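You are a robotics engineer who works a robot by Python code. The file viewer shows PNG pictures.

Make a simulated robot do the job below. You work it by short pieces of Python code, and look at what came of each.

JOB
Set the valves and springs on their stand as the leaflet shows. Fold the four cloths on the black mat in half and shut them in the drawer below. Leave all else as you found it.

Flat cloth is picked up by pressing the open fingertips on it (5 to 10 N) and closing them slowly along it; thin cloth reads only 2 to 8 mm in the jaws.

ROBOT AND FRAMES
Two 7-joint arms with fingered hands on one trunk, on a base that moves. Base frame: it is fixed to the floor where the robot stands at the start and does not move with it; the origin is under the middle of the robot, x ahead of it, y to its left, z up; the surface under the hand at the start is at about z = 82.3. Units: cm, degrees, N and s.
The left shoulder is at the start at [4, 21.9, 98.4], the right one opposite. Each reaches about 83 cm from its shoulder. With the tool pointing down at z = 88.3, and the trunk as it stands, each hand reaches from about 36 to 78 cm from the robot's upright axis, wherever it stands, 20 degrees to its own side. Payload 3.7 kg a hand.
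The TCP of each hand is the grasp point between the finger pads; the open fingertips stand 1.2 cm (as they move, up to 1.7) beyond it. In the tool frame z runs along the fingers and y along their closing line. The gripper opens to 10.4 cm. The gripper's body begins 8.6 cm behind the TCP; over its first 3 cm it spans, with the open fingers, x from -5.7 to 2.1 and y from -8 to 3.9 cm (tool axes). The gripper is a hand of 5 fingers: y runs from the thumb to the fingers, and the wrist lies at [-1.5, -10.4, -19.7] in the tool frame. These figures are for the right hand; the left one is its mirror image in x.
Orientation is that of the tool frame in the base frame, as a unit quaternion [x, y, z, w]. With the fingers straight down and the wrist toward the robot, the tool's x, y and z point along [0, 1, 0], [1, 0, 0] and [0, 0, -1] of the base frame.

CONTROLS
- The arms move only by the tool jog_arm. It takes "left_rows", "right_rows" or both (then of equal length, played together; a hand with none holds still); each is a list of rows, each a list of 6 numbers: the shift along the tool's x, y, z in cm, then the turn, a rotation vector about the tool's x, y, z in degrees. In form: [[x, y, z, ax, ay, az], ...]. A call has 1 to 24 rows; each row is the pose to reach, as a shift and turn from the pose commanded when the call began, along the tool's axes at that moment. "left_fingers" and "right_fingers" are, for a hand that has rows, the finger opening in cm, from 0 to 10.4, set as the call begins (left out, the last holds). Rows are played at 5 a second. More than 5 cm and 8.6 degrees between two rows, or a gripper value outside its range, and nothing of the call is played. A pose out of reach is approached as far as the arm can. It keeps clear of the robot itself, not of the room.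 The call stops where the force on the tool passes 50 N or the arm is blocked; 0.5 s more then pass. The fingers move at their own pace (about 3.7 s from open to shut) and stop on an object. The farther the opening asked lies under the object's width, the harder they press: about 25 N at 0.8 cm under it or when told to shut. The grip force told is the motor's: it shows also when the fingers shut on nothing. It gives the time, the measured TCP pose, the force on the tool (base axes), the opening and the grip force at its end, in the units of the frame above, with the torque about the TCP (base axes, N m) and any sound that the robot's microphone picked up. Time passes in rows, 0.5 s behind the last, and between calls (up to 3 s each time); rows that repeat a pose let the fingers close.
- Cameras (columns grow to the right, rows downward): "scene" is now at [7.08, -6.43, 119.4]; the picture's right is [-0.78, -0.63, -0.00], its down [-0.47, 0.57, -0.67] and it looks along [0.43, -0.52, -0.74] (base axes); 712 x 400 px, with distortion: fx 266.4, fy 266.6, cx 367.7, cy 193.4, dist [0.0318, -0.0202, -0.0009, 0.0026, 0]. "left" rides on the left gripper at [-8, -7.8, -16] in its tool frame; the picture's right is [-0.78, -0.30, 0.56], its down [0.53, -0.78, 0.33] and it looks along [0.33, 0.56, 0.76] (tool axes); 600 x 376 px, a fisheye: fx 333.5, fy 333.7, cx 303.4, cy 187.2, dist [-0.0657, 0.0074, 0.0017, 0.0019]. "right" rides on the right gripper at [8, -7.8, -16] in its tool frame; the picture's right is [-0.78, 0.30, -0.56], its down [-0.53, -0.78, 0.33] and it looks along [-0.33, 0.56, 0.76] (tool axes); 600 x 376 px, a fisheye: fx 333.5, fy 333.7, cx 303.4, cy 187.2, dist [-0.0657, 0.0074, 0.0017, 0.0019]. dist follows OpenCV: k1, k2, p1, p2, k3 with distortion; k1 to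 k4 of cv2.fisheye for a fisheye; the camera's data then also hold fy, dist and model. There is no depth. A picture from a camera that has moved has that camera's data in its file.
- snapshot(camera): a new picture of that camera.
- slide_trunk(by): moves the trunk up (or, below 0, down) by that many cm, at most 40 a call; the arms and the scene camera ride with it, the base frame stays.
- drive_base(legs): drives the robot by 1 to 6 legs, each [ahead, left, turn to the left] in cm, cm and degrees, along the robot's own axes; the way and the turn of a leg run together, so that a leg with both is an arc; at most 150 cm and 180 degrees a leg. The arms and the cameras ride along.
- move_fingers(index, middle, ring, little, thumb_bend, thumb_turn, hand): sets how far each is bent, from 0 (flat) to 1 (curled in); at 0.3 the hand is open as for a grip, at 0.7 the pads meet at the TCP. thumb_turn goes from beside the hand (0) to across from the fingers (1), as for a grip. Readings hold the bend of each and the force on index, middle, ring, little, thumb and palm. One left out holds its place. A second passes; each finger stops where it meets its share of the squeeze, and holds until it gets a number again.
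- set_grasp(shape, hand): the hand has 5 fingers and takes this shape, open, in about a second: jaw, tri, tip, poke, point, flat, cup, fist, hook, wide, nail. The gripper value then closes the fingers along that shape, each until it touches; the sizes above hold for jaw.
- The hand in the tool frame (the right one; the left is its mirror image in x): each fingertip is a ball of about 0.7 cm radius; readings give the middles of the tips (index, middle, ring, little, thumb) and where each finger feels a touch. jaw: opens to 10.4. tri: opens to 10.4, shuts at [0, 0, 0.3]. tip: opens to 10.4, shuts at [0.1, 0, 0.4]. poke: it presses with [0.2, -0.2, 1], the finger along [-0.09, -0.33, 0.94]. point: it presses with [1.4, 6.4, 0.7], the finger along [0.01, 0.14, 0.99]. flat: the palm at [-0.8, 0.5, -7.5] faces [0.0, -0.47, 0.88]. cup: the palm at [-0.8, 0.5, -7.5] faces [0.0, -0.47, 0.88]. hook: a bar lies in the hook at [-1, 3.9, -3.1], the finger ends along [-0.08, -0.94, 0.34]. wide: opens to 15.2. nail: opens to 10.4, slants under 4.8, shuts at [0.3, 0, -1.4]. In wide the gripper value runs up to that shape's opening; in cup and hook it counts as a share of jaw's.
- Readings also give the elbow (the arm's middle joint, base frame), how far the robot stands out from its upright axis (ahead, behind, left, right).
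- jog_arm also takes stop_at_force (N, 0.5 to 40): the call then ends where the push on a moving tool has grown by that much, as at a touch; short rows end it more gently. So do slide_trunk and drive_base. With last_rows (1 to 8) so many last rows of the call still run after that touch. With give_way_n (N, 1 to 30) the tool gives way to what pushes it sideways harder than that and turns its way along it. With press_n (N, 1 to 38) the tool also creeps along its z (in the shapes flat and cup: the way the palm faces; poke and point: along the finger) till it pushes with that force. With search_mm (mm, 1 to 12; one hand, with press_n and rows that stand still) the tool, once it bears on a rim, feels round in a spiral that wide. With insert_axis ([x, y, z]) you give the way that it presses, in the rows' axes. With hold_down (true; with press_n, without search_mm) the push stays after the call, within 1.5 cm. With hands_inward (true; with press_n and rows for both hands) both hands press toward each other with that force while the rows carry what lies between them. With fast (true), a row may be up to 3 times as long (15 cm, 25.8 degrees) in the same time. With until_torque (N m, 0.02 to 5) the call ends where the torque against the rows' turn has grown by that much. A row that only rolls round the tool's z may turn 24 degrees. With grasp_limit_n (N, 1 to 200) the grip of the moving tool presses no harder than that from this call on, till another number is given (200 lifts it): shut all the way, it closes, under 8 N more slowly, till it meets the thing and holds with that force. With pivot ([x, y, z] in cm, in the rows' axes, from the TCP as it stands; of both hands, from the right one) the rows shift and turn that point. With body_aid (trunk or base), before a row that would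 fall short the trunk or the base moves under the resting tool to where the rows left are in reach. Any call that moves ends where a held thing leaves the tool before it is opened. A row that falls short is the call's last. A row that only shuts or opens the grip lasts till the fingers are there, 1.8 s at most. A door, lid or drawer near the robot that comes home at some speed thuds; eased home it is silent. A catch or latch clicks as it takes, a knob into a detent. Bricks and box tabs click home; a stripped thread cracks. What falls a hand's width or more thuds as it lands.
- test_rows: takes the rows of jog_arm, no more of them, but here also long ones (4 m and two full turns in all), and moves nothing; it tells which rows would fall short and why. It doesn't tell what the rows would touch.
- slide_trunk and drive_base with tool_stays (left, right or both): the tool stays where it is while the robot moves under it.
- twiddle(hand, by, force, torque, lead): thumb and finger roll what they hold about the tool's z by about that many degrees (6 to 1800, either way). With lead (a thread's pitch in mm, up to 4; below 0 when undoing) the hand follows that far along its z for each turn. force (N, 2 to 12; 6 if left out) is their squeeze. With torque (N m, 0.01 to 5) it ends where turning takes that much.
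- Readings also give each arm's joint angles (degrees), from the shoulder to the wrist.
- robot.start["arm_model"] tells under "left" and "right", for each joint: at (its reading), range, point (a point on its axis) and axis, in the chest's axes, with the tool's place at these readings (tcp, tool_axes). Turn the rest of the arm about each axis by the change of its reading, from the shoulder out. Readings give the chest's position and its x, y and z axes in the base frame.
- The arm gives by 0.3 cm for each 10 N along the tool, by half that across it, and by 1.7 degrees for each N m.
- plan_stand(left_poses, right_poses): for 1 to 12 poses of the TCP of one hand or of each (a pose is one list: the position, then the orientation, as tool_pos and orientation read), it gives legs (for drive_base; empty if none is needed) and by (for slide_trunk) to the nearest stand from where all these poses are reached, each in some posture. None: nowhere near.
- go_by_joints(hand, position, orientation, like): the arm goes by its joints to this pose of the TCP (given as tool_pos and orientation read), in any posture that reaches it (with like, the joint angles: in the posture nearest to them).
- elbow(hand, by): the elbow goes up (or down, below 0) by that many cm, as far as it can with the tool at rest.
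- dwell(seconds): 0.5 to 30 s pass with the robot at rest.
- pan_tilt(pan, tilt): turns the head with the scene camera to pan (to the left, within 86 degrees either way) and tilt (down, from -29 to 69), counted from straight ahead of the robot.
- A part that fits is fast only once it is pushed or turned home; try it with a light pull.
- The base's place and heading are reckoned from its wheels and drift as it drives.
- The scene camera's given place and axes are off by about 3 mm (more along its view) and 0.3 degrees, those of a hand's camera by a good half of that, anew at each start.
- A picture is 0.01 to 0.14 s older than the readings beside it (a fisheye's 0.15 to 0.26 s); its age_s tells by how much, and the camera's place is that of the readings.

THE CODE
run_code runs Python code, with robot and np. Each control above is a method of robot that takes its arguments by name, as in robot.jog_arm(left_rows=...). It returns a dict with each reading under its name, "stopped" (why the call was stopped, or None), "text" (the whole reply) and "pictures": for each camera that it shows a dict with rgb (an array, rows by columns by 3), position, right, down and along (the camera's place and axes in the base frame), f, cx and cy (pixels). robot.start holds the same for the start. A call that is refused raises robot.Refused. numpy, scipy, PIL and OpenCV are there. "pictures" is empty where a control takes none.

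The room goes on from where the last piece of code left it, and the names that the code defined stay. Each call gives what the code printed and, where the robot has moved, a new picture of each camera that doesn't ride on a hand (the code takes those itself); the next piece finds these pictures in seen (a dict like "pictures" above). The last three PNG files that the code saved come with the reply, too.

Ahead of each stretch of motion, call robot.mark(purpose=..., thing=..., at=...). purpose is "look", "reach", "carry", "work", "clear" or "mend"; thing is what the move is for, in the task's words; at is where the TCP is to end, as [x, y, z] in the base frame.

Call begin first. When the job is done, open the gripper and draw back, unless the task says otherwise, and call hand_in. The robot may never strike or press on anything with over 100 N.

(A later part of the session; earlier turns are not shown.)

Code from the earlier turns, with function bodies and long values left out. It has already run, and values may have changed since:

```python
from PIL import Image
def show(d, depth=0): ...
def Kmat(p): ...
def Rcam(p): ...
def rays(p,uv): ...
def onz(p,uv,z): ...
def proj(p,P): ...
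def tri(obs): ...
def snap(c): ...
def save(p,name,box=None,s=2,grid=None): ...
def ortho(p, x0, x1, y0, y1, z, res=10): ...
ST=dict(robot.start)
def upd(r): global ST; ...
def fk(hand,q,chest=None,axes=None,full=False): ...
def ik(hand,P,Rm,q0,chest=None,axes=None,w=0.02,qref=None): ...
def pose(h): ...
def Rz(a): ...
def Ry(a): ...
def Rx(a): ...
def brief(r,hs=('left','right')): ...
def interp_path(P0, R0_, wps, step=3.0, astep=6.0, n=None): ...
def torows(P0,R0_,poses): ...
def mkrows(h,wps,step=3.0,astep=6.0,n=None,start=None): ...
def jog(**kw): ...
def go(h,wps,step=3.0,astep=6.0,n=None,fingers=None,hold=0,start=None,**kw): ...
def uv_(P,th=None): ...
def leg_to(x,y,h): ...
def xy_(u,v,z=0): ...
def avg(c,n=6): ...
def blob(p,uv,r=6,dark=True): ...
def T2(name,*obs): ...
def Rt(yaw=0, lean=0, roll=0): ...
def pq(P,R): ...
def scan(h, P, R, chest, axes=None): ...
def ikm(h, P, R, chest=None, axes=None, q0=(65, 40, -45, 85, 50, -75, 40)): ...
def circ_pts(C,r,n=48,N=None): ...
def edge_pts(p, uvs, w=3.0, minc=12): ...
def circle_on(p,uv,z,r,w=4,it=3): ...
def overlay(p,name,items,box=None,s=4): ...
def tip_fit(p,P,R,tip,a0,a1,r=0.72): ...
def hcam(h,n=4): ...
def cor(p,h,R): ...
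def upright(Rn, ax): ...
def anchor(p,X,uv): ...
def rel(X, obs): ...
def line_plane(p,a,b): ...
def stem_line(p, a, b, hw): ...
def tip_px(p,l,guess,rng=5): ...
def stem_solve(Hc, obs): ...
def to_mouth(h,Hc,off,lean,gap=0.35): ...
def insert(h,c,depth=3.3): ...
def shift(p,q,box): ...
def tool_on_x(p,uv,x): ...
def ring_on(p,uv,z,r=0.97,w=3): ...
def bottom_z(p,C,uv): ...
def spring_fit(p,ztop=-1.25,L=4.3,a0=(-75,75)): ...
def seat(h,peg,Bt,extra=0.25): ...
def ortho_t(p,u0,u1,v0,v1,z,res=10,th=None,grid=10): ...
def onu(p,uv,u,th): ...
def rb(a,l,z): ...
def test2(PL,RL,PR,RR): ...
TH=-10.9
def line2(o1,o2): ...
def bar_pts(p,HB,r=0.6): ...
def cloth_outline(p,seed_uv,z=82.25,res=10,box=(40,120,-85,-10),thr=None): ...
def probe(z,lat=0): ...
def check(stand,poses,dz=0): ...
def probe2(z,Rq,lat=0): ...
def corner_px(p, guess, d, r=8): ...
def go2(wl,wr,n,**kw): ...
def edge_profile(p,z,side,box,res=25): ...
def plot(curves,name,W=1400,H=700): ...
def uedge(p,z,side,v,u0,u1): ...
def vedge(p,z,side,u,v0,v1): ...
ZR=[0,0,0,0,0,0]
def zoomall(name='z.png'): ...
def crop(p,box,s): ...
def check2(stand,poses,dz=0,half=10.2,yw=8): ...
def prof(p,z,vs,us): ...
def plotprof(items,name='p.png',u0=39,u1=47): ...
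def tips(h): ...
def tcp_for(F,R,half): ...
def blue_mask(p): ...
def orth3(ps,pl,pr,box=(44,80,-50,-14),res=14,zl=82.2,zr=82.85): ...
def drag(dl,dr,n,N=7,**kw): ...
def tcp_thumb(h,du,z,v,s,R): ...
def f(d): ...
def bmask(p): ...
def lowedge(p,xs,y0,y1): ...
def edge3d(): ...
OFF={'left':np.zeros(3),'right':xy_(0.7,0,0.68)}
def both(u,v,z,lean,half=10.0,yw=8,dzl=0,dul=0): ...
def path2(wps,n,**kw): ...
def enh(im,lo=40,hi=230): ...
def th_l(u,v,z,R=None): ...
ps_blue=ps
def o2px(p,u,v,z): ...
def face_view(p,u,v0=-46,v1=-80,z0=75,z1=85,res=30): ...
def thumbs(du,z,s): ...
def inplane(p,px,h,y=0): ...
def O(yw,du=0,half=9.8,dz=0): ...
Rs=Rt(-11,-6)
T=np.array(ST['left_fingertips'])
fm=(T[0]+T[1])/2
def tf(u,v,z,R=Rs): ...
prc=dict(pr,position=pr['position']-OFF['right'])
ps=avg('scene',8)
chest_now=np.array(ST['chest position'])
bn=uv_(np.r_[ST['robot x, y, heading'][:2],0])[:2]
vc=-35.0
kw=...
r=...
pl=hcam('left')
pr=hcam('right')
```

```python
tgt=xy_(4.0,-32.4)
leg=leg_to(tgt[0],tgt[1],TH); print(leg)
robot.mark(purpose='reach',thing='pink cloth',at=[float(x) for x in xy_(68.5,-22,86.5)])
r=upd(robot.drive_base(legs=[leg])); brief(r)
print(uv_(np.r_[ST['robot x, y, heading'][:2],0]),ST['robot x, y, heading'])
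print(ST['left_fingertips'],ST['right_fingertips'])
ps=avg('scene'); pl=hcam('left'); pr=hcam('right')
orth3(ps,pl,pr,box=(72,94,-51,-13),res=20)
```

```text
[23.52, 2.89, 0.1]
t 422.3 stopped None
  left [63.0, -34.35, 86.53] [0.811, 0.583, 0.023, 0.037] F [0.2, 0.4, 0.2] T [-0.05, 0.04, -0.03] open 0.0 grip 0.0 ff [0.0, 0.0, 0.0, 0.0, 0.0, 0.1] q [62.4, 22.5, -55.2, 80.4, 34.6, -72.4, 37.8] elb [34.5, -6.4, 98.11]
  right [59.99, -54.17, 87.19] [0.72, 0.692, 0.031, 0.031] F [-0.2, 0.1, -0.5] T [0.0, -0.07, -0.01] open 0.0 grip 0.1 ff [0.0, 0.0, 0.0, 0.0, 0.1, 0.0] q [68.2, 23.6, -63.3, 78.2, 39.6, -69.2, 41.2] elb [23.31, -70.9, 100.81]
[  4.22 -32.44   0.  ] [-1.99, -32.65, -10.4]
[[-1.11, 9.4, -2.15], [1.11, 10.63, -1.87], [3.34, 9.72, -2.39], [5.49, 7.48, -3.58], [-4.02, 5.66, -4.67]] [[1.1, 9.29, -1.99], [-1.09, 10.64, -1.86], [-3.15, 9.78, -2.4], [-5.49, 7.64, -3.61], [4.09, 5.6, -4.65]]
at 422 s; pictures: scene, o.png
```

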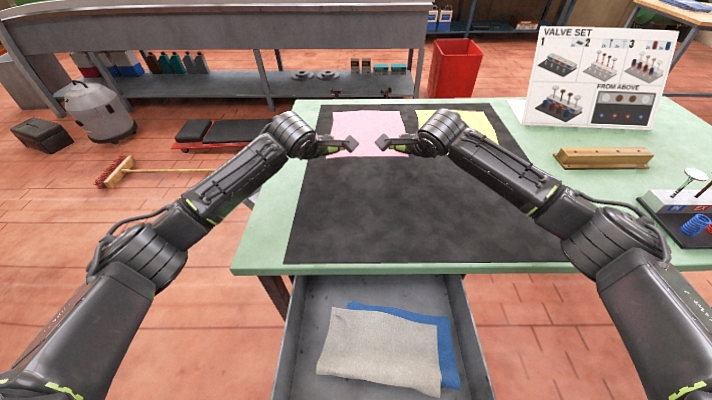

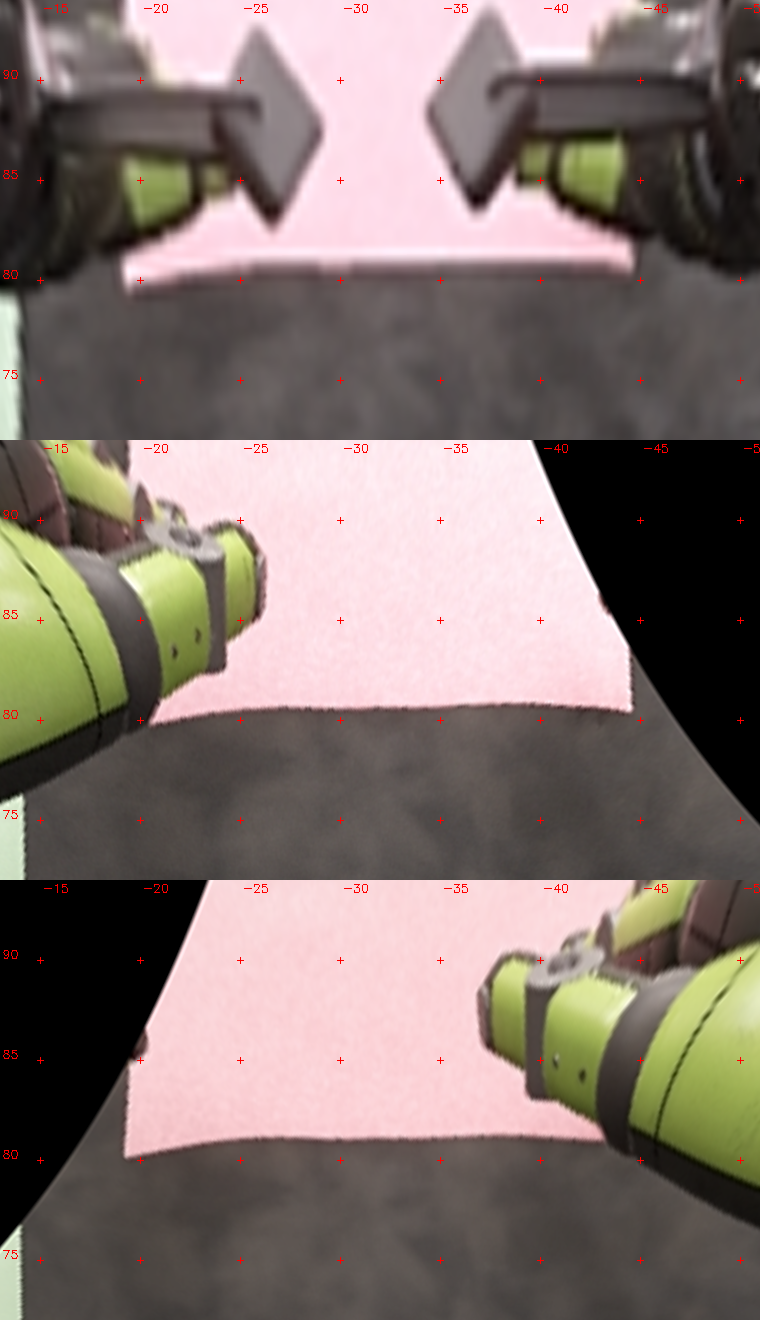

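```python
RLf,RRf=Rt(-11,13),Rt(11,13)
def mid(h):
    P,R=pose(h); T=np.array(ST[h+'_fingertips']); return np.round([uv_(P+R@T[i]) for i in range(3)],2).tolist()
def tmid(h,u,v,z,R): return xy_(u,v,z)-R@np.array([1.1 if h=='left' else -1.1,10.63,-1.87])
TL=tmid('left',85.9,-23.6,83.25,RLf); TR=tmid('right',86.6,-40.4,83.95,RRf); print(uv_(TL),uv_(TR))
robot.mark(purpose='reach',thing='pink cloth',at=[float(x) for x in TL])
r=go2([(TL+xy_(-0.7,0,2.0),RLf),(TL,RLf)],[(TR+xy_(-0.7,0,2.0),RRf),(TR,RRf)],[4,3],stop_at_force=8)
print(mid('left'),mid('right'))
ax13=[0.0]+[float(x) for x in np.round(RLf.T@np.array([0,0,-1.]),3)[1:]]
robot.mark(purpose='work',thing='pink cloth',at=[float(x) for x in TL+xy_(-15,0,-0.6)])
r=jog(left_rows=[ZR]*6,right_rows=[ZR]*6,press_n=7,insert_axis=ax13)
print(mid('left'),mid('right'))
fl,fr=mid('left')[1],mid('right')[1]
if abs(fl[2]-82.66)<0.6 and abs(fr[2]-83.36)<0.6:
    r=drag((-6,0),(-6,0),18)
    print(mid('left'),mid('right'))
pl=hcam('left'); pr=hcam('right'); ps=avg('scene')
orth3(ps,pl,pr,box=(68,90,-51,-13),res=20)
save(pl,'l.png',s=2,grid=20)
```

```text
[ 75.94 -22.78  79.04] [ 76.64 -41.22  79.74]
t 427.4 stopped None
  left [70.26, -36.78, 79.03] [0.822, 0.558, 0.064, 0.092] F [0.1, 0.1, 0.2] T [0.0, 0.05, 0.0] open 0.0 grip 0.1 ff [0.0, 0.0, 0.0, 0.1, 0.0, 0.1] q [60.3, 13.2, -56.4, 54.3, 29.5, -45.9, 29.4] elb [34.21, -11.41, 96.5]
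  right [67.47, -54.97, 79.74] [0.703, 0.703, 0.078, 0.079] F [-0.3, -0.2, -0.7] T [0.05, -0.11, 0.02] open 0.0 grip 0.0 ff [0.0, 0.1, 0.0, 0.0, 0.1, 0.1] q [64.6, 13.8, -64.0, 52.2, 34.2, -44.2, 33.0] elb [24.88, -65.89, 98.4]
  > left joints allow a turn about the tool's z of: [40.0, -60.0]
  > right joints allow a turn about the tool's z of: [60.0, -20.0]
[[84.17, -25.72, 83.28], [85.92, -23.6, 83.22], [85.35, -21.23, 83.53]] [[84.82, -38.55, 83.74], [86.64, -40.4, 83.9], [86.09, -42.6, 84.24]]
t 429.1 stopped None
  left [70.29, -36.77, 77.96] [0.822, 0.557, 0.069, 0.099] F [-1.6, 0.9, 4.5] T [-0.13, -0.42, 0.03] open 0.0 grip 0.1 ff [0.1, 0.3, 0.1, 0.0, 0.1, 0.0] q [59.3, 12.7, -56.4, 52.8, 28.2, -43.4, 29.7] elb [33.91, -11.61, 96.0]
  right [67.54, -55.0, 78.57] [0.701, 0.703, 0.085, 0.085] F [-1.9, -0.2, 2.4] T [0.01, -0.44, 0.02] open 9.6 grip 0.1 ff [0.0, 0.1, 0.0, 0.0, 0.0, 0.1] q [63.4, 13.2, -63.9, 50.5, 32.9, -41.4, 33.3] elb [24.7, -65.6, 97.8]
  > left_mean force: [-0.28, 0.39, 2.4]
  > left_touch: [-, [1.08, 10.61, -1.48], -, -, -]
  > right_mean force: [-1.42, -0.26, 1.72]
  > left joints allow a turn about the tool's z of: [30.0, -60.0]
  > right joints allow a turn about the tool's z of: [60.0, -20.0]
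[[84.51, -25.72, 83.08], [85.95, -23.65, 82.64], [85.29, -21.23, 82.78]] [[84.99, -38.44, 83.61], [86.77, -40.34, 83.22], [86.07, -42.66, 83.44]]
t 433.1 stopped None
  left [64.58, -35.72, 78.07] [0.822, 0.556, 0.07, 0.103] F [4.3, -0.9, 7.4] T [-0.13, -0.47, 0.01] open 9.6 grip 0.0 ff [0.0, 0.3, 0.1, 0.0, 0.0, 0.0] q [51.3, 20.7, -55.3, 75.1, 21.1, -52.5, 38.5] elb [31.61, -6.81, 93.0]
  right [61.88, -53.87, 78.59] [0.701, 0.702, 0.09, 0.09] F [4.3, -0.6, 6.7] T [-0.01, -0.64, 0.03] open 0.0 grip 0.2 ff [0.0, 0.3, 0.0, 0.1, 0.0, 0.0] q [56.2, 22.1, -62.7, 73.7, 23.5, -50.7, 44.0] elb [21.0, -69.68, 95.1]
  > left joints allow a turn about the tool's z of: [80.0, -90.0]
  > right joints allow a turn about the tool's z of: [90.0, -70.0]
[[78.5, -25.76, 82.79], [80.06, -23.68, 82.65], [79.57, -21.38, 82.65]] [[79.21, -38.39, 83.58], [80.78, -40.46, 83.18], [80.24, -42.74, 83.27]]
at 433 s; pictures: scene, o.png, l.png
```

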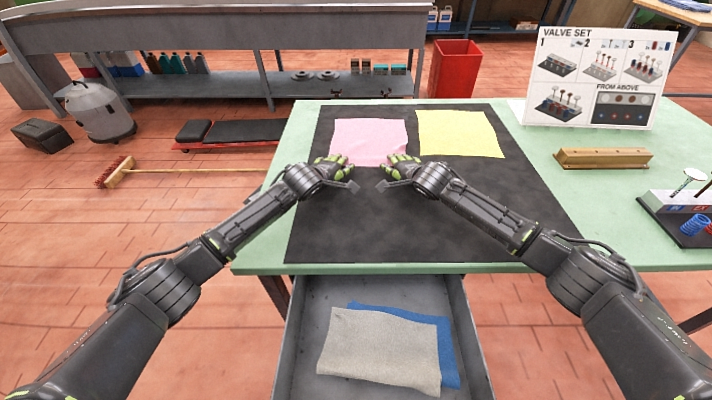

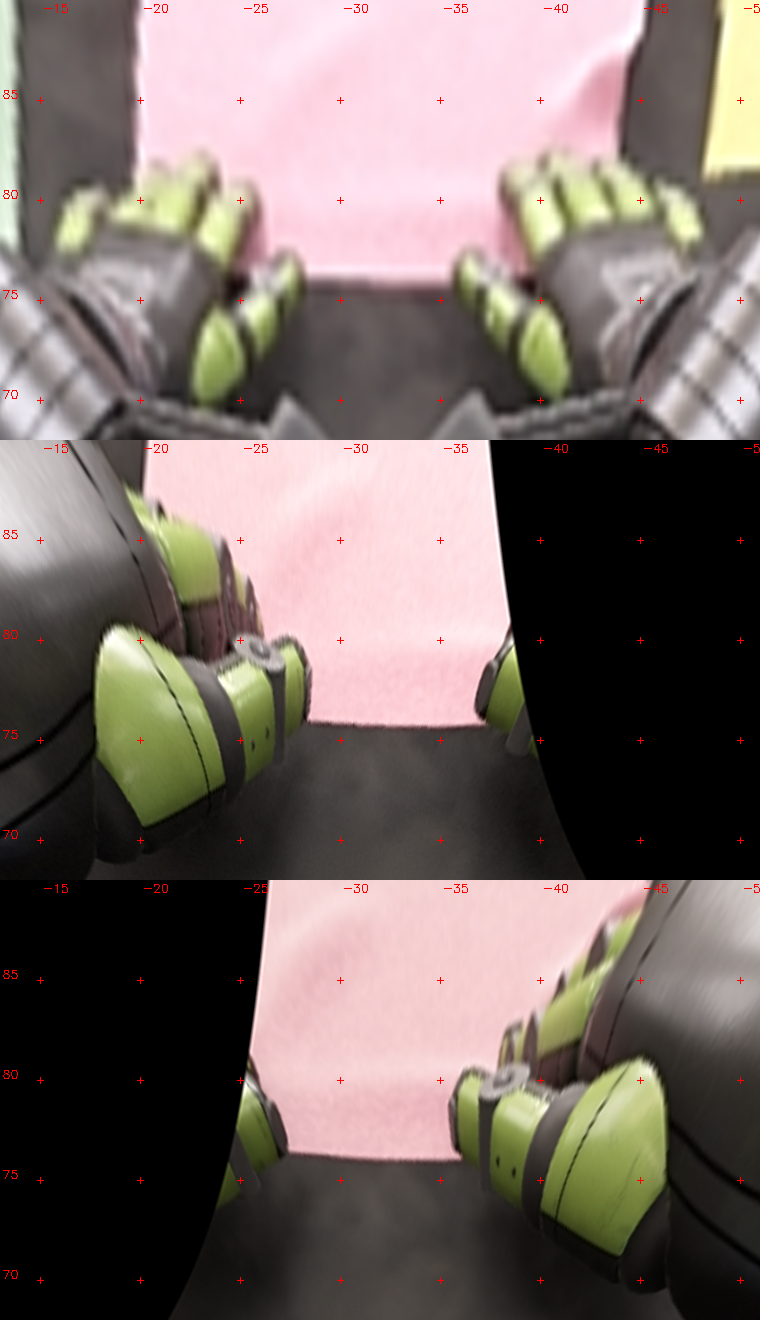

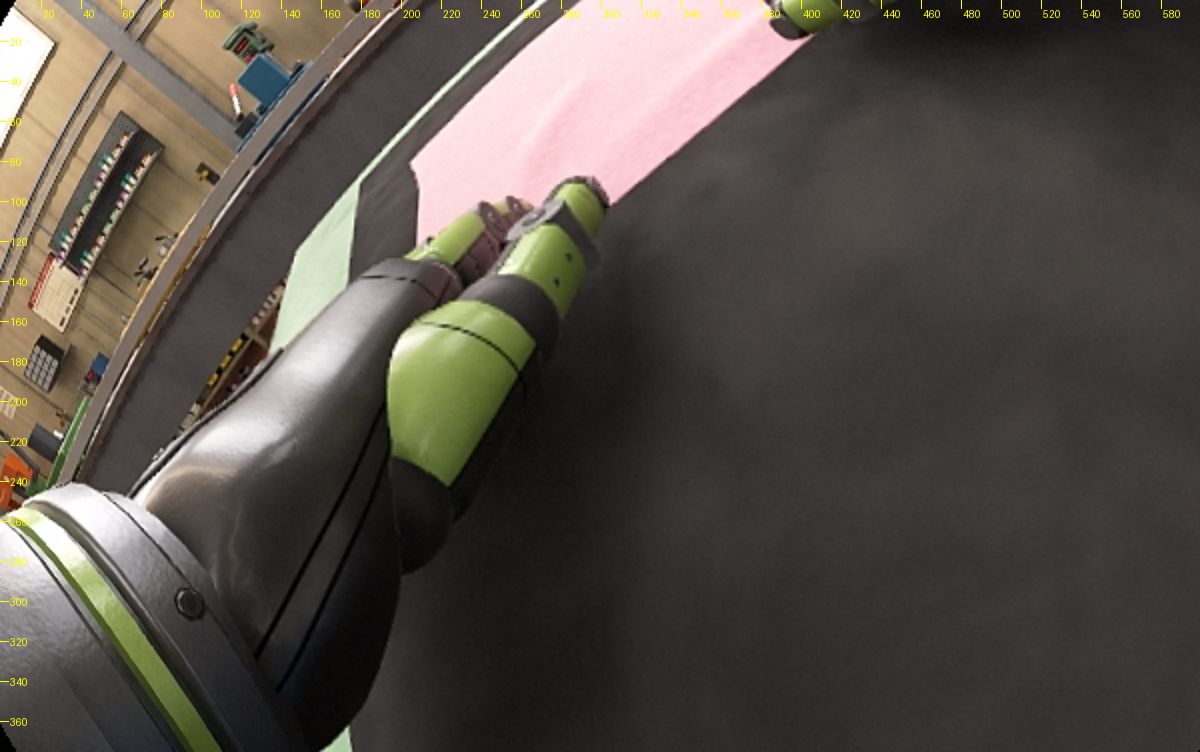

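```python
def edges(ps,vs,u0,u1,side): return [round(float(uedge(ps,82.25,side,v,u0,u1)),2) for v in vs]
print('pink far',edges(ps,(-21,-26,-32,-38,-42.5),98,108,'far'),' yellow far',edges(ps,(-53,-62,-72),105,113,'far'),'yellow near',edges(ps,(-53,-62,-72),77,85,'near'))
print('pink near',edges(ps,(-29,-32,-35),72,79,'near'))
print('ref pink far',edges(ps_blue,(-21.8,-26.8,-32.8,-38.8,-43.3),105,113,'far'),' yellow far',edges(ps_blue,(-53.8,-62.8,-72.8),105,113,'far'),'yellow near',edges(ps_blue,(-53.8,-62.8,-72.8),77,85,'near'))
save(ps,'s.png',box=(290,100,450,200),s=8,grid=10); save(pr,'r.png',s=2)
```

```text
pink far [103.5, 103.9, 104.14, 103.42, 103.3]  yellow far [110.18, 110.18, 108.78] yellow near [81.82, 81.14, 80.06]
pink near [76.06, 75.94, 75.97]
ref pink far [109.34, 109.31, 109.9, 109.5, 109.46]  yellow far [110.62, 110.58, 109.19] yellow near [81.98, 81.14, 79.91]
at 433 s; pictures: s.png, r.png
```

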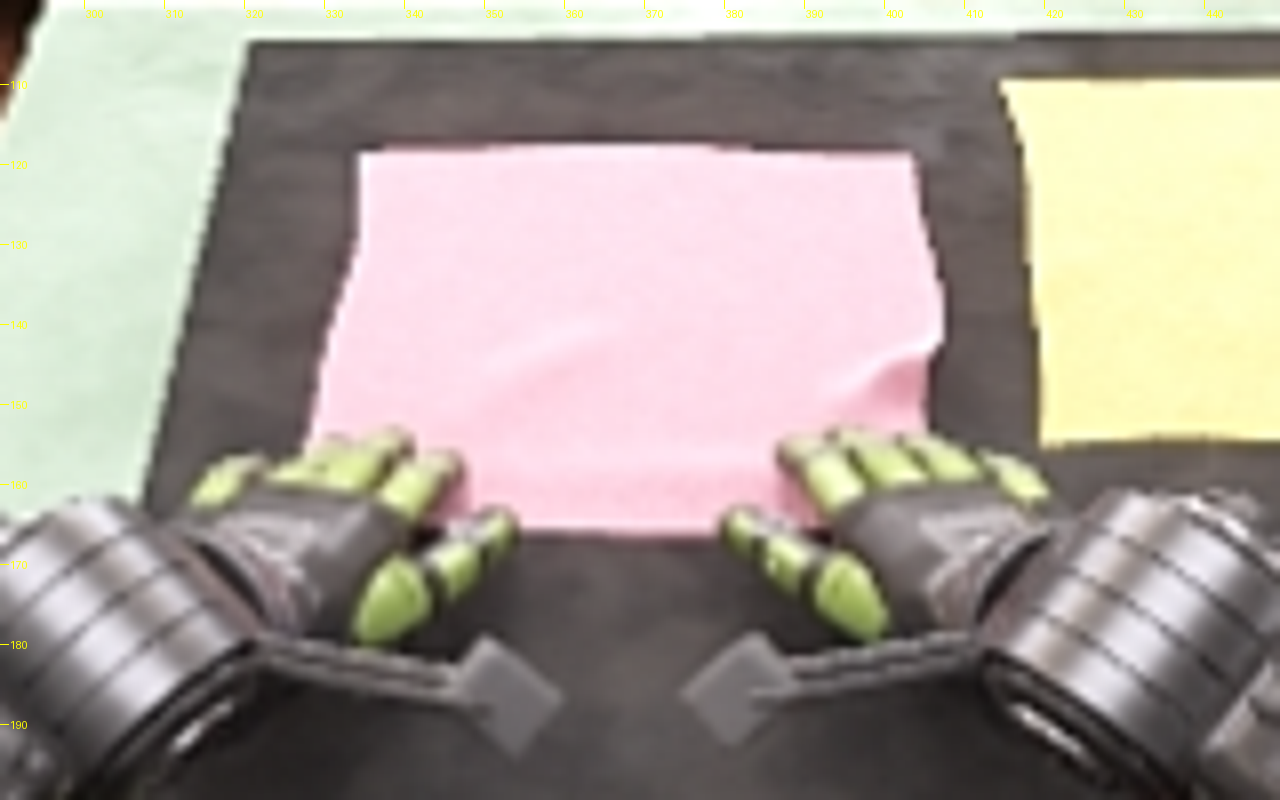

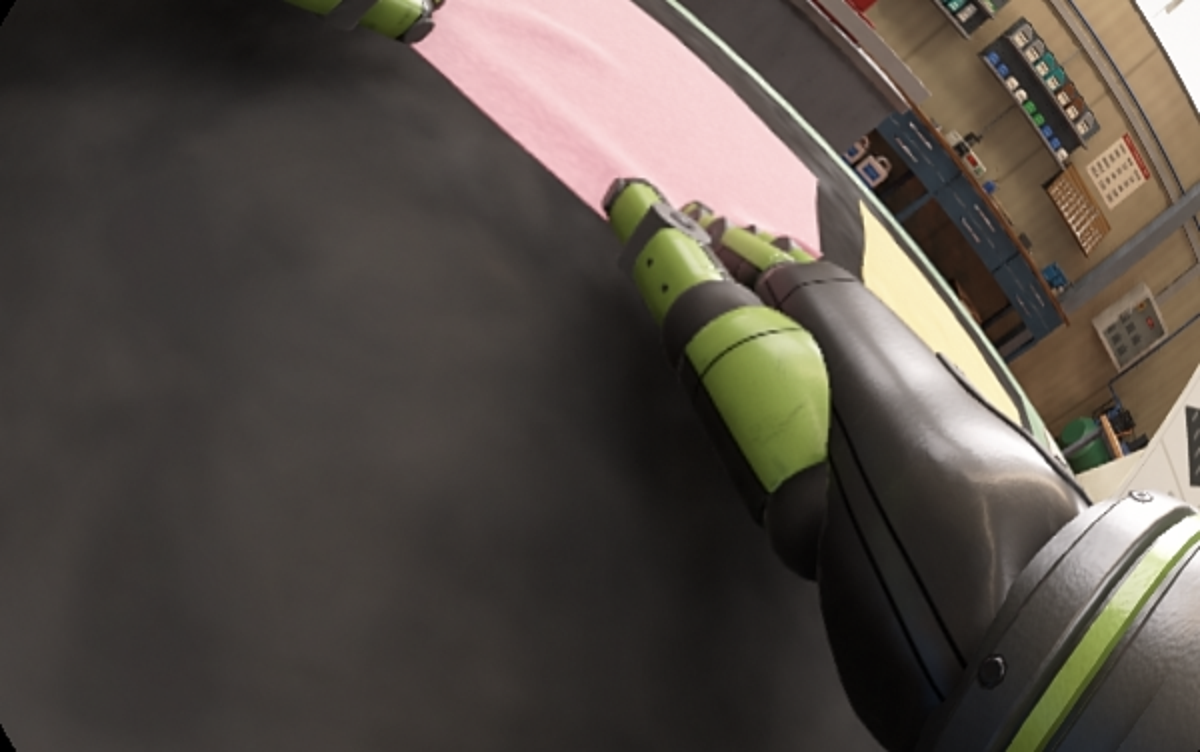

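```python
r=drag((-11,0),(-11,0),22)
print(mid('left'),mid('right'))
pl=hcam('left'); pr=hcam('right'); ps=avg('scene')
print('pink far',edges(ps,(-21,-26,-32,-38,-42.5),88,100,'far'),'near',edges(ps,(-30,-32,-34),61,70,'near'))
save(ps,'s.png',box=(280,110,460,230),s=7,grid=10); save(pr,'r.png',s=1.5)
```

```text
t 438.2 stopped None
  left [53.82, -33.5, 78.19] [0.821, 0.557, 0.07, 0.101] F [4.1, -0.7, 6.3] T [-0.13, -0.36, -0.01] open 9.6 grip 0.1 ff [0.1, 0.3, 0.1, 0.1, 0.0, 0.0] q [39.1, 30.3, -54.0, 104.0, 12.7, -65.6, 48.0] elb [26.99, -0.9, 89.91]
  right [51.11, -51.8, 78.68] [0.703, 0.7, 0.089, 0.091] F [3.7, -1.2, 6.2] T [0.03, -0.65, -0.04] open 9.6 grip 0.1 ff [0.0, 0.2, 0.1, 0.0, 0.0, 0.1] q [45.3, 32.0, -61.4, 102.9, 13.9, -64.7, 54.5] elb [15.12, -73.71, 92.09]
  > left joints allow a turn about the tool's z of: [200.0, -100.0]
  > right joints allow a turn about the tool's z of: [100.0, -200.0]
[[67.54, -25.6, 82.88], [68.94, -23.41, 82.73], [68.57, -21.25, 82.98]] [[68.34, -38.57, 83.49], [69.83, -40.41, 83.19], [69.16, -42.75, 83.48]]
pink far [92.56, 92.59, 93.18, 92.22, 92.13] near [64.71, 64.7, 64.39]
at 438 s; pictures: scene, s.png, r.png
```

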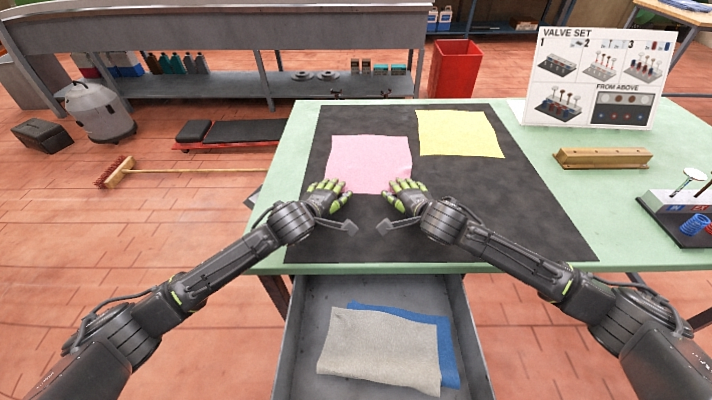

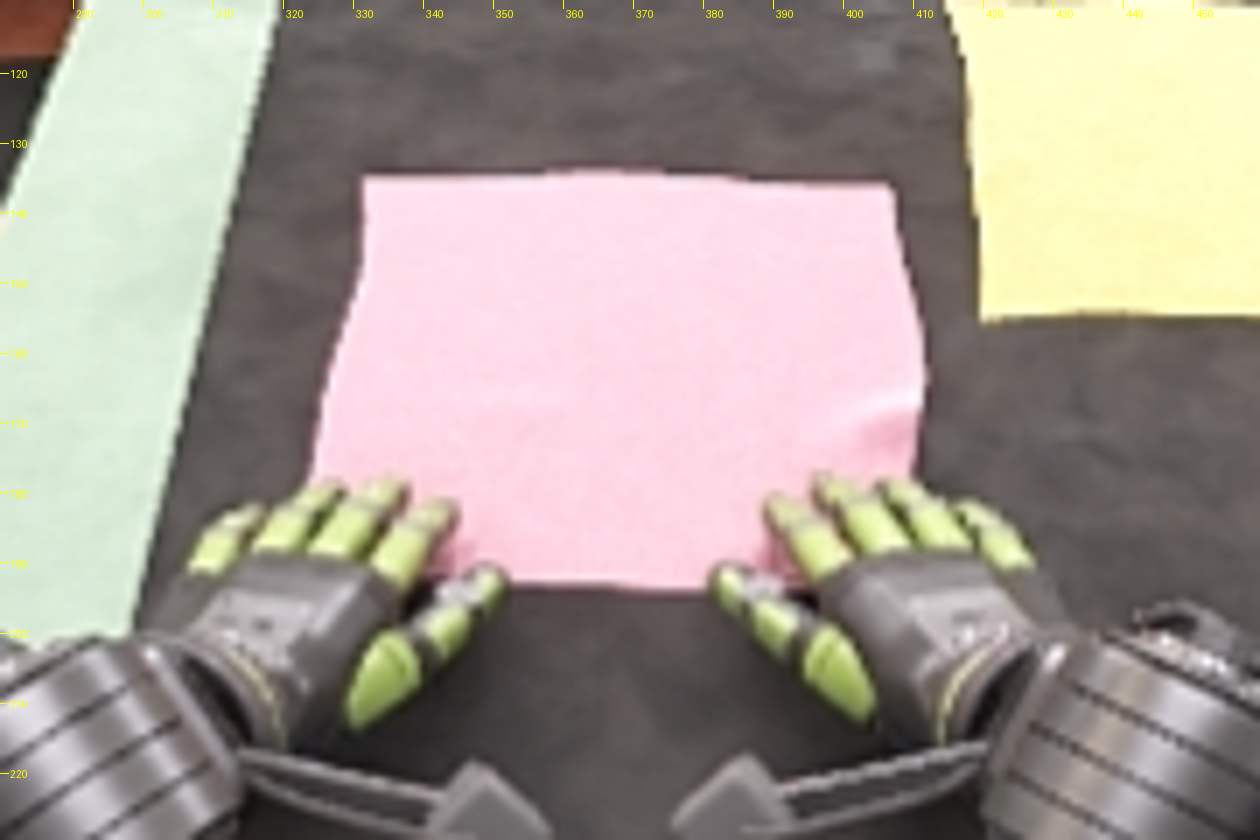

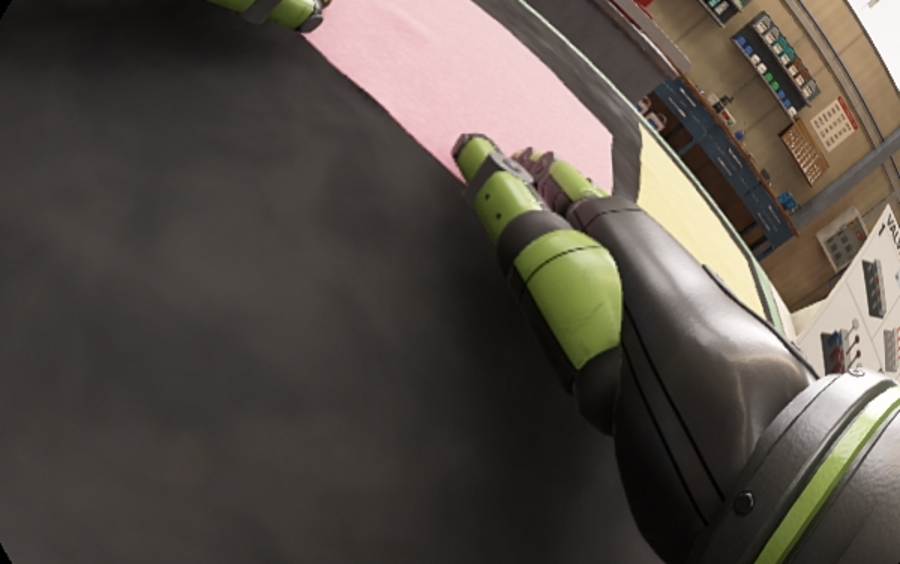

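```python
tgt=xy_(-17.0,-32.6)
leg=leg_to(tgt[0],tgt[1],TH); print(leg)
robot.mark(purpose='work',thing='pink cloth',at=[float(x) for x in xy_(38,-22.8,78.2)])
r=upd(robot.drive_base(legs=[leg],stop_at_force=20)); brief(r)
print(uv_(np.r_[ST['robot x, y, heading'][:2],0]),ST['robot x, y, heading'])
print(mid('left'),mid('right'))
pl=hcam('left'); pr=hcam('right'); ps=avg('scene')
print('pink far',edges(ps,(-21,-26,-32,-38,-42.5),66,80,'far'),'mat',[round(float(uedge(ps,81.85,'far',v,43.6,46.5)),2) for v in(-55,-62,-64)])
save(ps,'s.png',box=(280,110,460,230),s=7,grid=10); orth3(ps,pl,pr,box=(38,56,-51,-13),res=20)
```

```text
[-21.22, -0.07, -0.5]
t 442.8 stopped None
  left [32.88, -30.04, 78.21] [0.823, 0.554, 0.069, 0.101] F [3.7, -0.7, 6.0] T [-0.13, -0.38, 0.03] open 9.6 grip 0.1 ff [0.0, 0.2, 0.0, 0.1, 0.0, 0.1] q [39.1, 30.2, -54.0, 103.9, 12.8, -65.7, 48.0] elb [6.29, 2.7, 89.88]
  right [29.97, -48.31, 78.67] [0.705, 0.698, 0.088, 0.09] F [3.8, -0.9, 5.6] T [0.01, -0.6, -0.03] open 9.6 grip 0.1 ff [0.0, 0.3, 0.1, 0.0, 0.0, 0.0] q [45.3, 32.0, -61.4, 102.8, 14.0, -64.7, 54.4] elb [-6.1, -70.01, 92.09]
[-17.42 -32.49   0.  ] [-23.25, -28.61, -11.1]
[[46.31, -26.22, 82.89], [47.73, -24.04, 82.74], [47.37, -21.88, 82.99]] [[46.95, -39.19, 83.46], [48.37, -41.07, 83.15], [47.75, -43.38, 83.44]]
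pink far [71.38, 71.42, 71.9, 71.3, 70.73] mat [44.88, 44.89, 44.88]
at 443 s; pictures: scene, s.png, o.png
```

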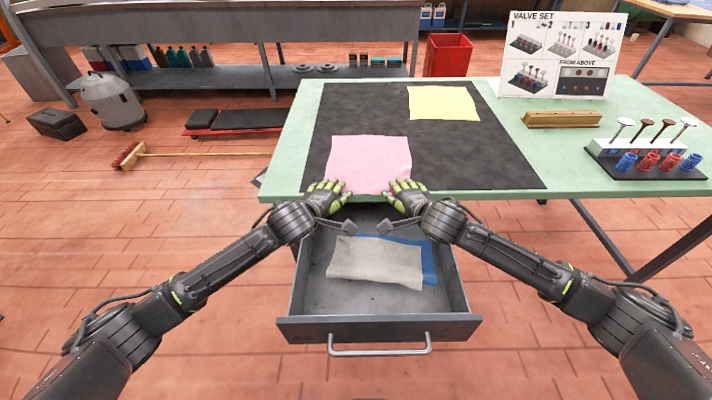

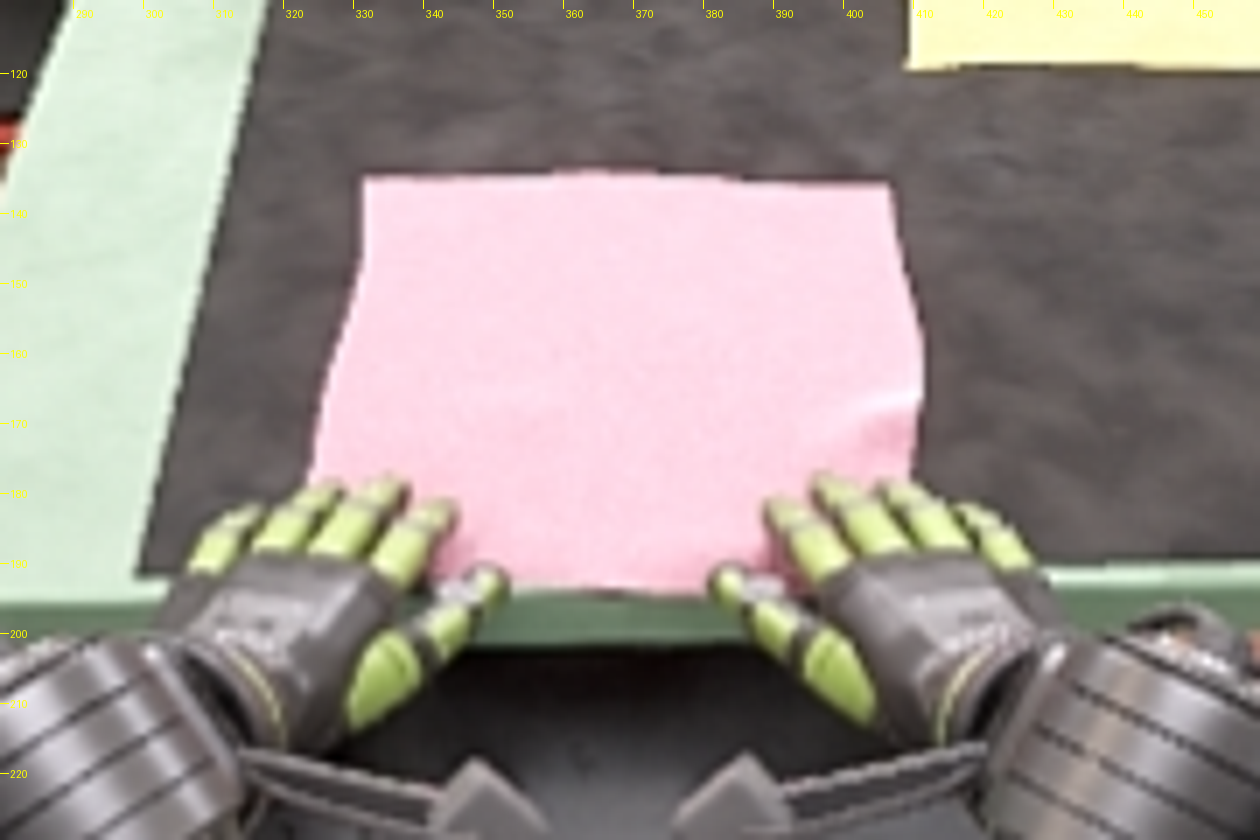

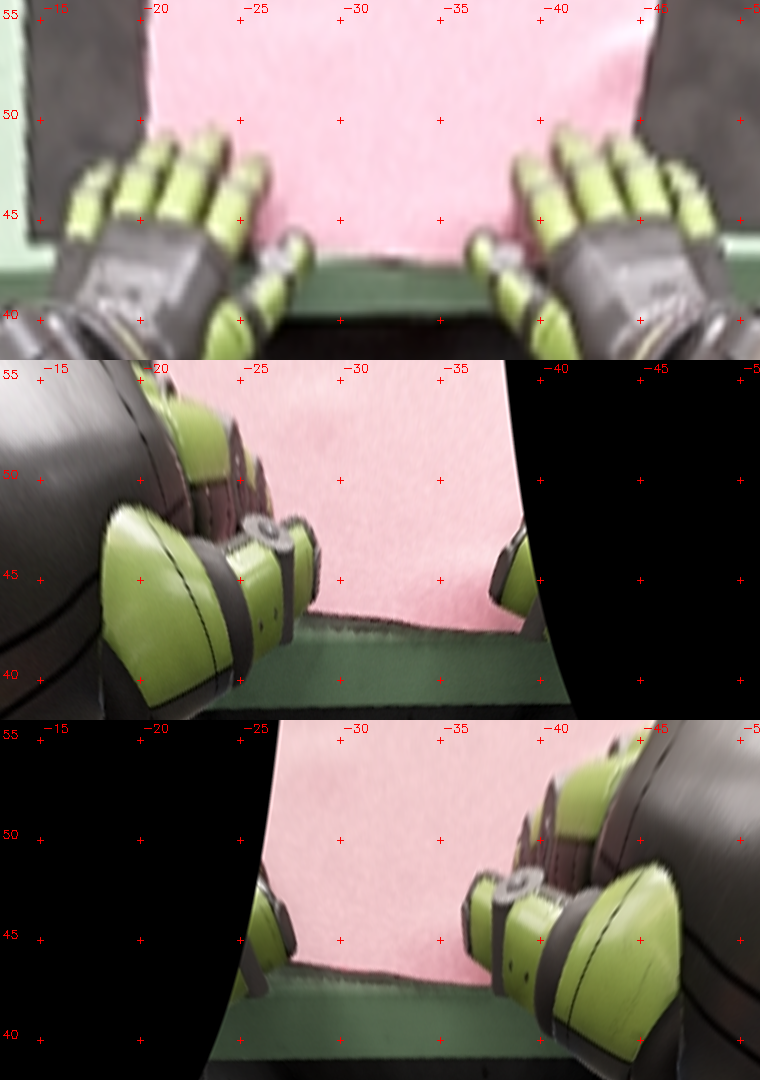

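```python
for nm,p,dz in(('L',pl,0),('R',pr,0.68)):
    print(nm,'face low',[round(float(uedge(p,78.7+dz,'near',v,42+dz,45.5+dz)),2) for v in(-27,-32,-37)])
print('scene face low',[round(float(uedge(ps,78.7,'near',v,41.5,45.5)),2) for v in(-30,-33,-36)],'ref',[round(float(uedge(ps_blue,78.7,'near',v,41.5,45.5)),2) for v in(-31,-34,-37)])
robot.mark(purpose='work',thing='pink cloth',at=[float(x) for x in xy_(36.6,-23.3,78.2)])
r=drag((-1.3,0),(-1.2,0),5)
print(mid('left'),mid('right'))
```

```text
L face low [43.51, 43.66, 43.69]
R face low [43.96, 44.01, 44.05]
scene face low [43.53, 43.79, 43.79] ref [43.92, 43.88, 43.91]
t 444.3 stopped None
  left [31.77, -29.88, 78.09] [0.822, 0.555, 0.074, 0.108] F [2.6, -0.5, 4.9] T [-0.11, -0.32, 0.0] open 9.6 grip 0.1 ff [0.0, 0.2, 0.0, 0.0, 0.0, 0.1] q [37.2, 31.1, -53.9, 106.7, 10.6, -66.1, 49.3] elb [5.58, 3.3, 89.4]
  right [29.14, -48.09, 78.53] [0.704, 0.697, 0.095, 0.097] F [3.0, -0.9, 4.0] T [0.03, -0.5, 0.01] open 9.6 grip 0.0 ff [0.0, 0.2, 0.0, 0.0, 0.1, 0.1] q [43.6, 32.7, -61.3, 105.2, 11.6, -65.1, 55.8] elb [-6.8, -70.19, 91.7]
  > left joints allow a turn about the tool's z of: [210.0, -100.0]
  > right joints allow a turn about the tool's z of: [100.0, -210.0]
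[[45.12, -26.24, 82.92], [46.66, -24.1, 82.67], [46.16, -21.89, 83.02]] [[45.9, -39.04, 83.61], [47.47, -41.05, 83.21], [46.8, -43.33, 83.47]]
at 444 s; pictures: scene
```

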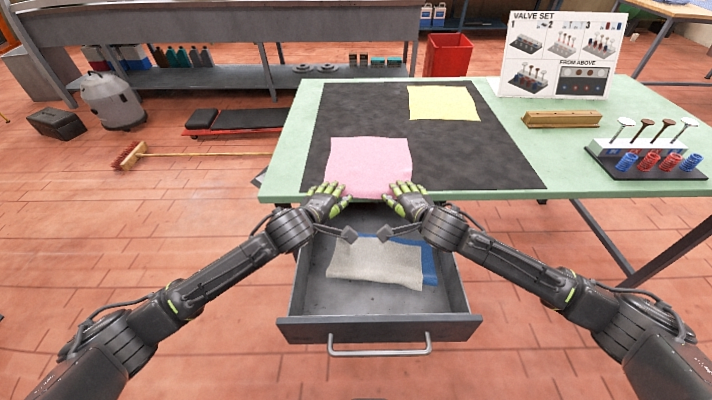

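```python
vc=-32.6
Pl,Rl=pose('left'); Pr,Rr=pose('right')
TL=xy_(38.5,vc+9.5,84.2); TR=xy_(38.5,vc-9.5,84.2)+OFF['right']
robot.mark(purpose='reach',thing='pink cloth',at=[float(x) for x in TL])
r=go2([(Pl+[0,0,2.6],Rl),(TL,Rt(-8,44))],[(Pr+[0,0,2.6],Rr),(TR,Rt(8,44))],[2,6])
r=upd(robot.set_grasp(shape='tri',hand='left')); r=upd(robot.set_grasp(shape='tri',hand='right')); brief(r)
print(tips('left'),tips('right'))
pl=hcam('left'); pr=hcam('right'); ps=avg('scene'); prc=dict(pr,position=pr['position']-OFF['right'])
save(pl,'l.png',s=2,grid=20); save(pr,'r.png',s=2,grid=20)
Image.fromarray(np.vstack([face_view(p,41.8,v0=-15,v1=-50) for p in(ps,pl,prc)])).save('o.png')
for nm,p,dz in(('L',pl,0),('R',pr,0.68)):
    print(nm,'face low',[round(float(uedge(p,78.7+dz,'near',v,42+dz,44.6+dz)),2) for v in(-27,-32,-37)])
print('pink far',edges(ps,(-21.8,-26,-32,-38,-43.3),66,80,'far'))
```

```text
t 446.4 stopped None
  left [33.41, -29.89, 83.87] [0.758, 0.539, 0.215, 0.298] F [-0.2, 0.0, -0.3] T [-0.01, -0.03, 0.02] open 9.6 grip 0.2 ff [0.0, 0.0, 0.0, 0.0, 0.1, 0.0] q [25.8, 31.5, -50.3, 112.3, -26.4, -52.1, 65.6] elb [1.2, 4.51, 86.5]
  right [30.37, -48.81, 84.44] [0.674, 0.641, 0.252, 0.268] F [-0.9, -0.4, -1.4] T [0.04, -0.23, 0.04] open 9.6 grip 0.1 ff [0.0, 0.1, 0.1, 0.0, 0.0, 0.0] q [33.0, 34.5, -58.0, 111.6, -25.4, -55.1, 72.1] elb [-10.99, -70.31, 88.88]
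  > left joints allow a turn about the tool's z of: [100.0, -80.0]
  > right joints allow a turn about the tool's z of: [100.0, -100.0]
t 448.2 stopped None
  left [33.36, -29.91, 83.76] [0.758, 0.539, 0.215, 0.298] F [0.0, -0.1, 0.0] T [0.01, 0.03, 0.02] open 9.69 grip 0.1 ff [0.0, 0.0, 0.0, 0.0, 0.0, 0.0] q [25.7, 31.5, -50.3, 112.3, -26.5, -52.0, 65.7] elb [1.09, 4.52, 86.39]
  right [30.35, -48.78, 84.39] [0.674, 0.641, 0.251, 0.267] F [-1.1, -0.5, -1.4] T [0.04, -0.24, 0.06] open 9.9 grip 0.0 ff [0.1, 0.0, 0.1, 0.0, 0.0, 0.0] q [33.0, 34.5, -58.1, 111.6, -25.3, -55.2, 72.0] elb [-10.99, -70.3, 88.8]
(array([ 42.89, -23.72,  87.54]), array([ 34.15, -22.46,  79.59])) (array([ 43.5 , -41.63,  88.17]), array([ 35.24, -41.81,  80.42]))
L face low [43.91, 44.0, 44.13]
R face low [44.11, 44.14, 44.15]
pink far [70.07, 70.15, 70.63, 70.18, 69.54]
at 448 s; pictures: scene, l.png, r.png, o.png
```

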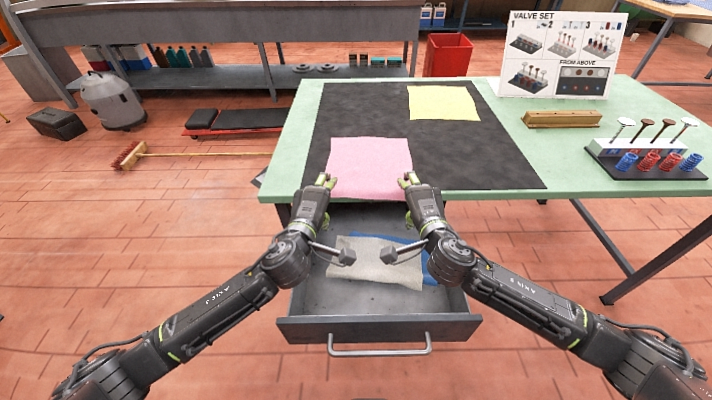

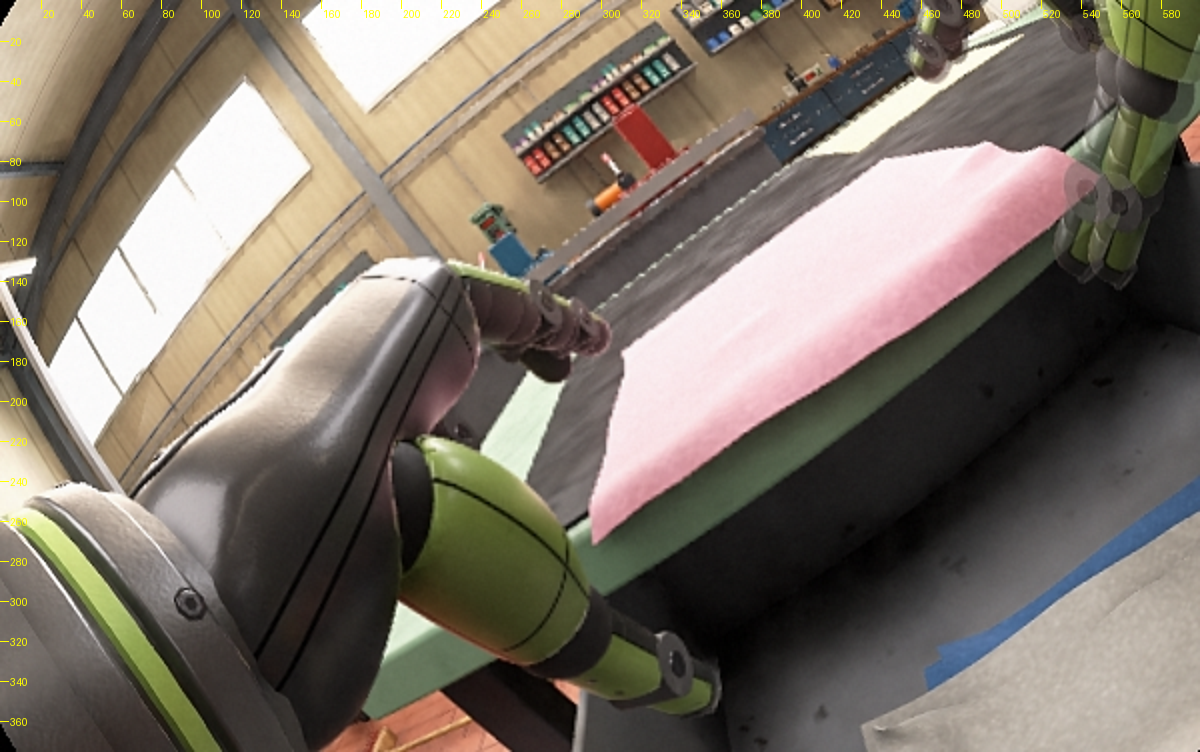

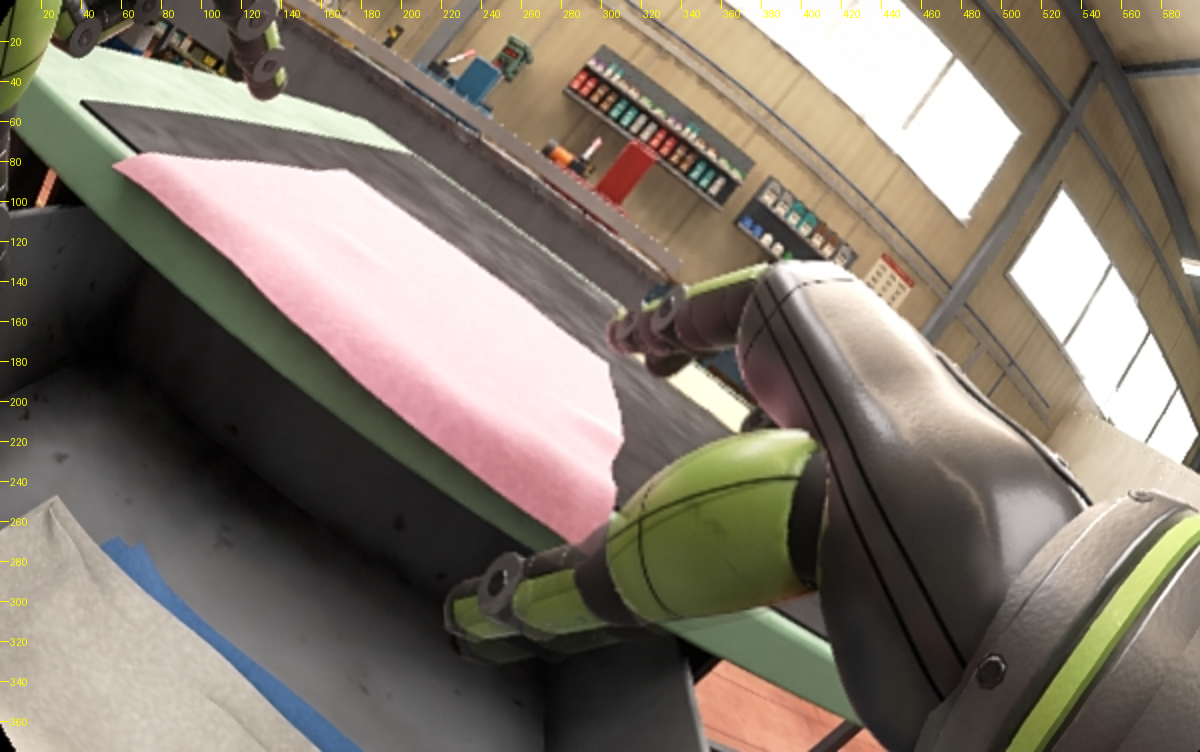

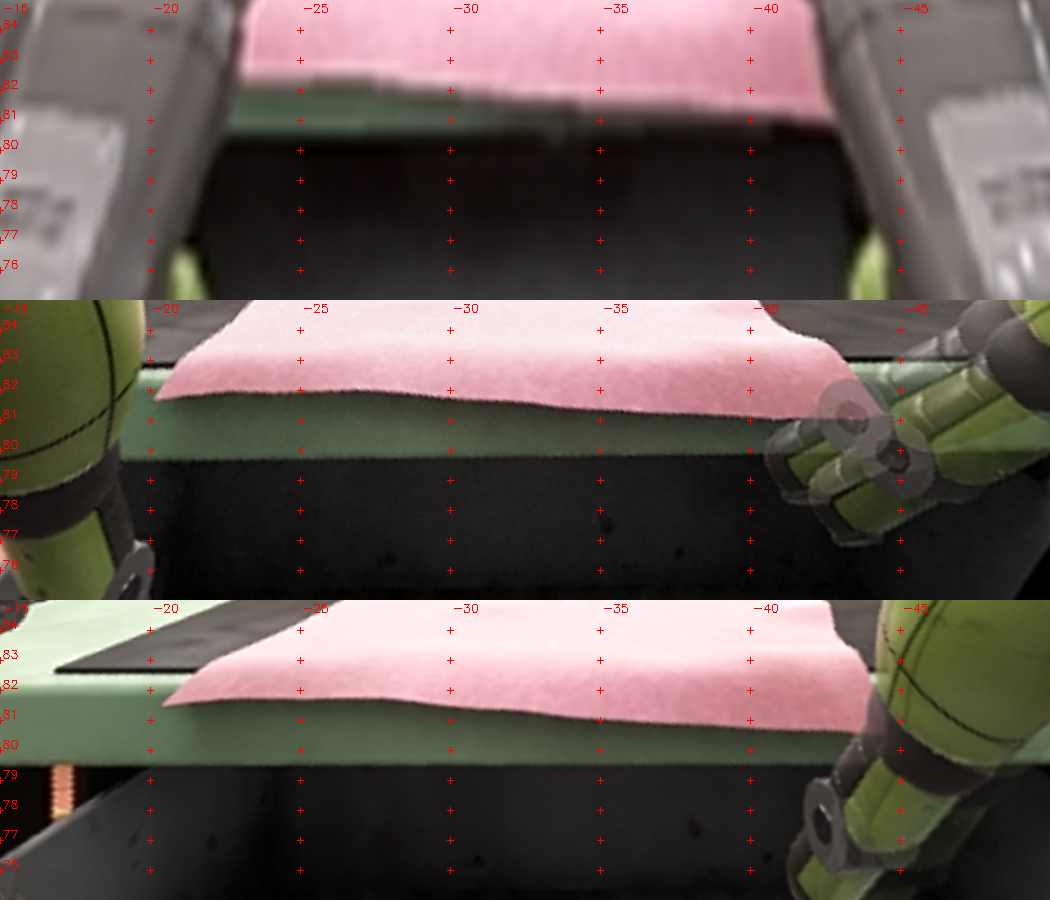

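```python
pl=hcam('left'); pr=hcam('right'); prc=dict(pr,position=pr['position']-OFF['right'])
X,e=tri([(pl,(295.5,272)),(prc,(55,82))]); print('nl',uv_(X),e)
save(pl,'l.png',box=(440,40,600,160),s=6,grid=10); save(pr,'r.png',box=(230,200,390,320),s=6,grid=10)
for nm,p,dz in(('L',pl,0),('R',pr,0.68)):
    print(nm,'face low',[round(float(uedge(p,78.7+dz,'near',v,42+dz,44.6+dz)),2) for v in(-23,-27,-32,-37,-41)],uv_(p['position']))
```

```text
nl [ 42.61 -19.74  81.29] [array([0.9, 1.2]), array([ 0.7, -1.1])]
L face low [43.81, 43.9, 44.02, 44.11, 44.22] [ 20.82 -28.79  90.2 ]
R face low [44.07, 44.1, 44.11, 44.15, 44.14] [ 21.55 -36.4   90.87]
at 451 s; pictures: l.png, r.png
```

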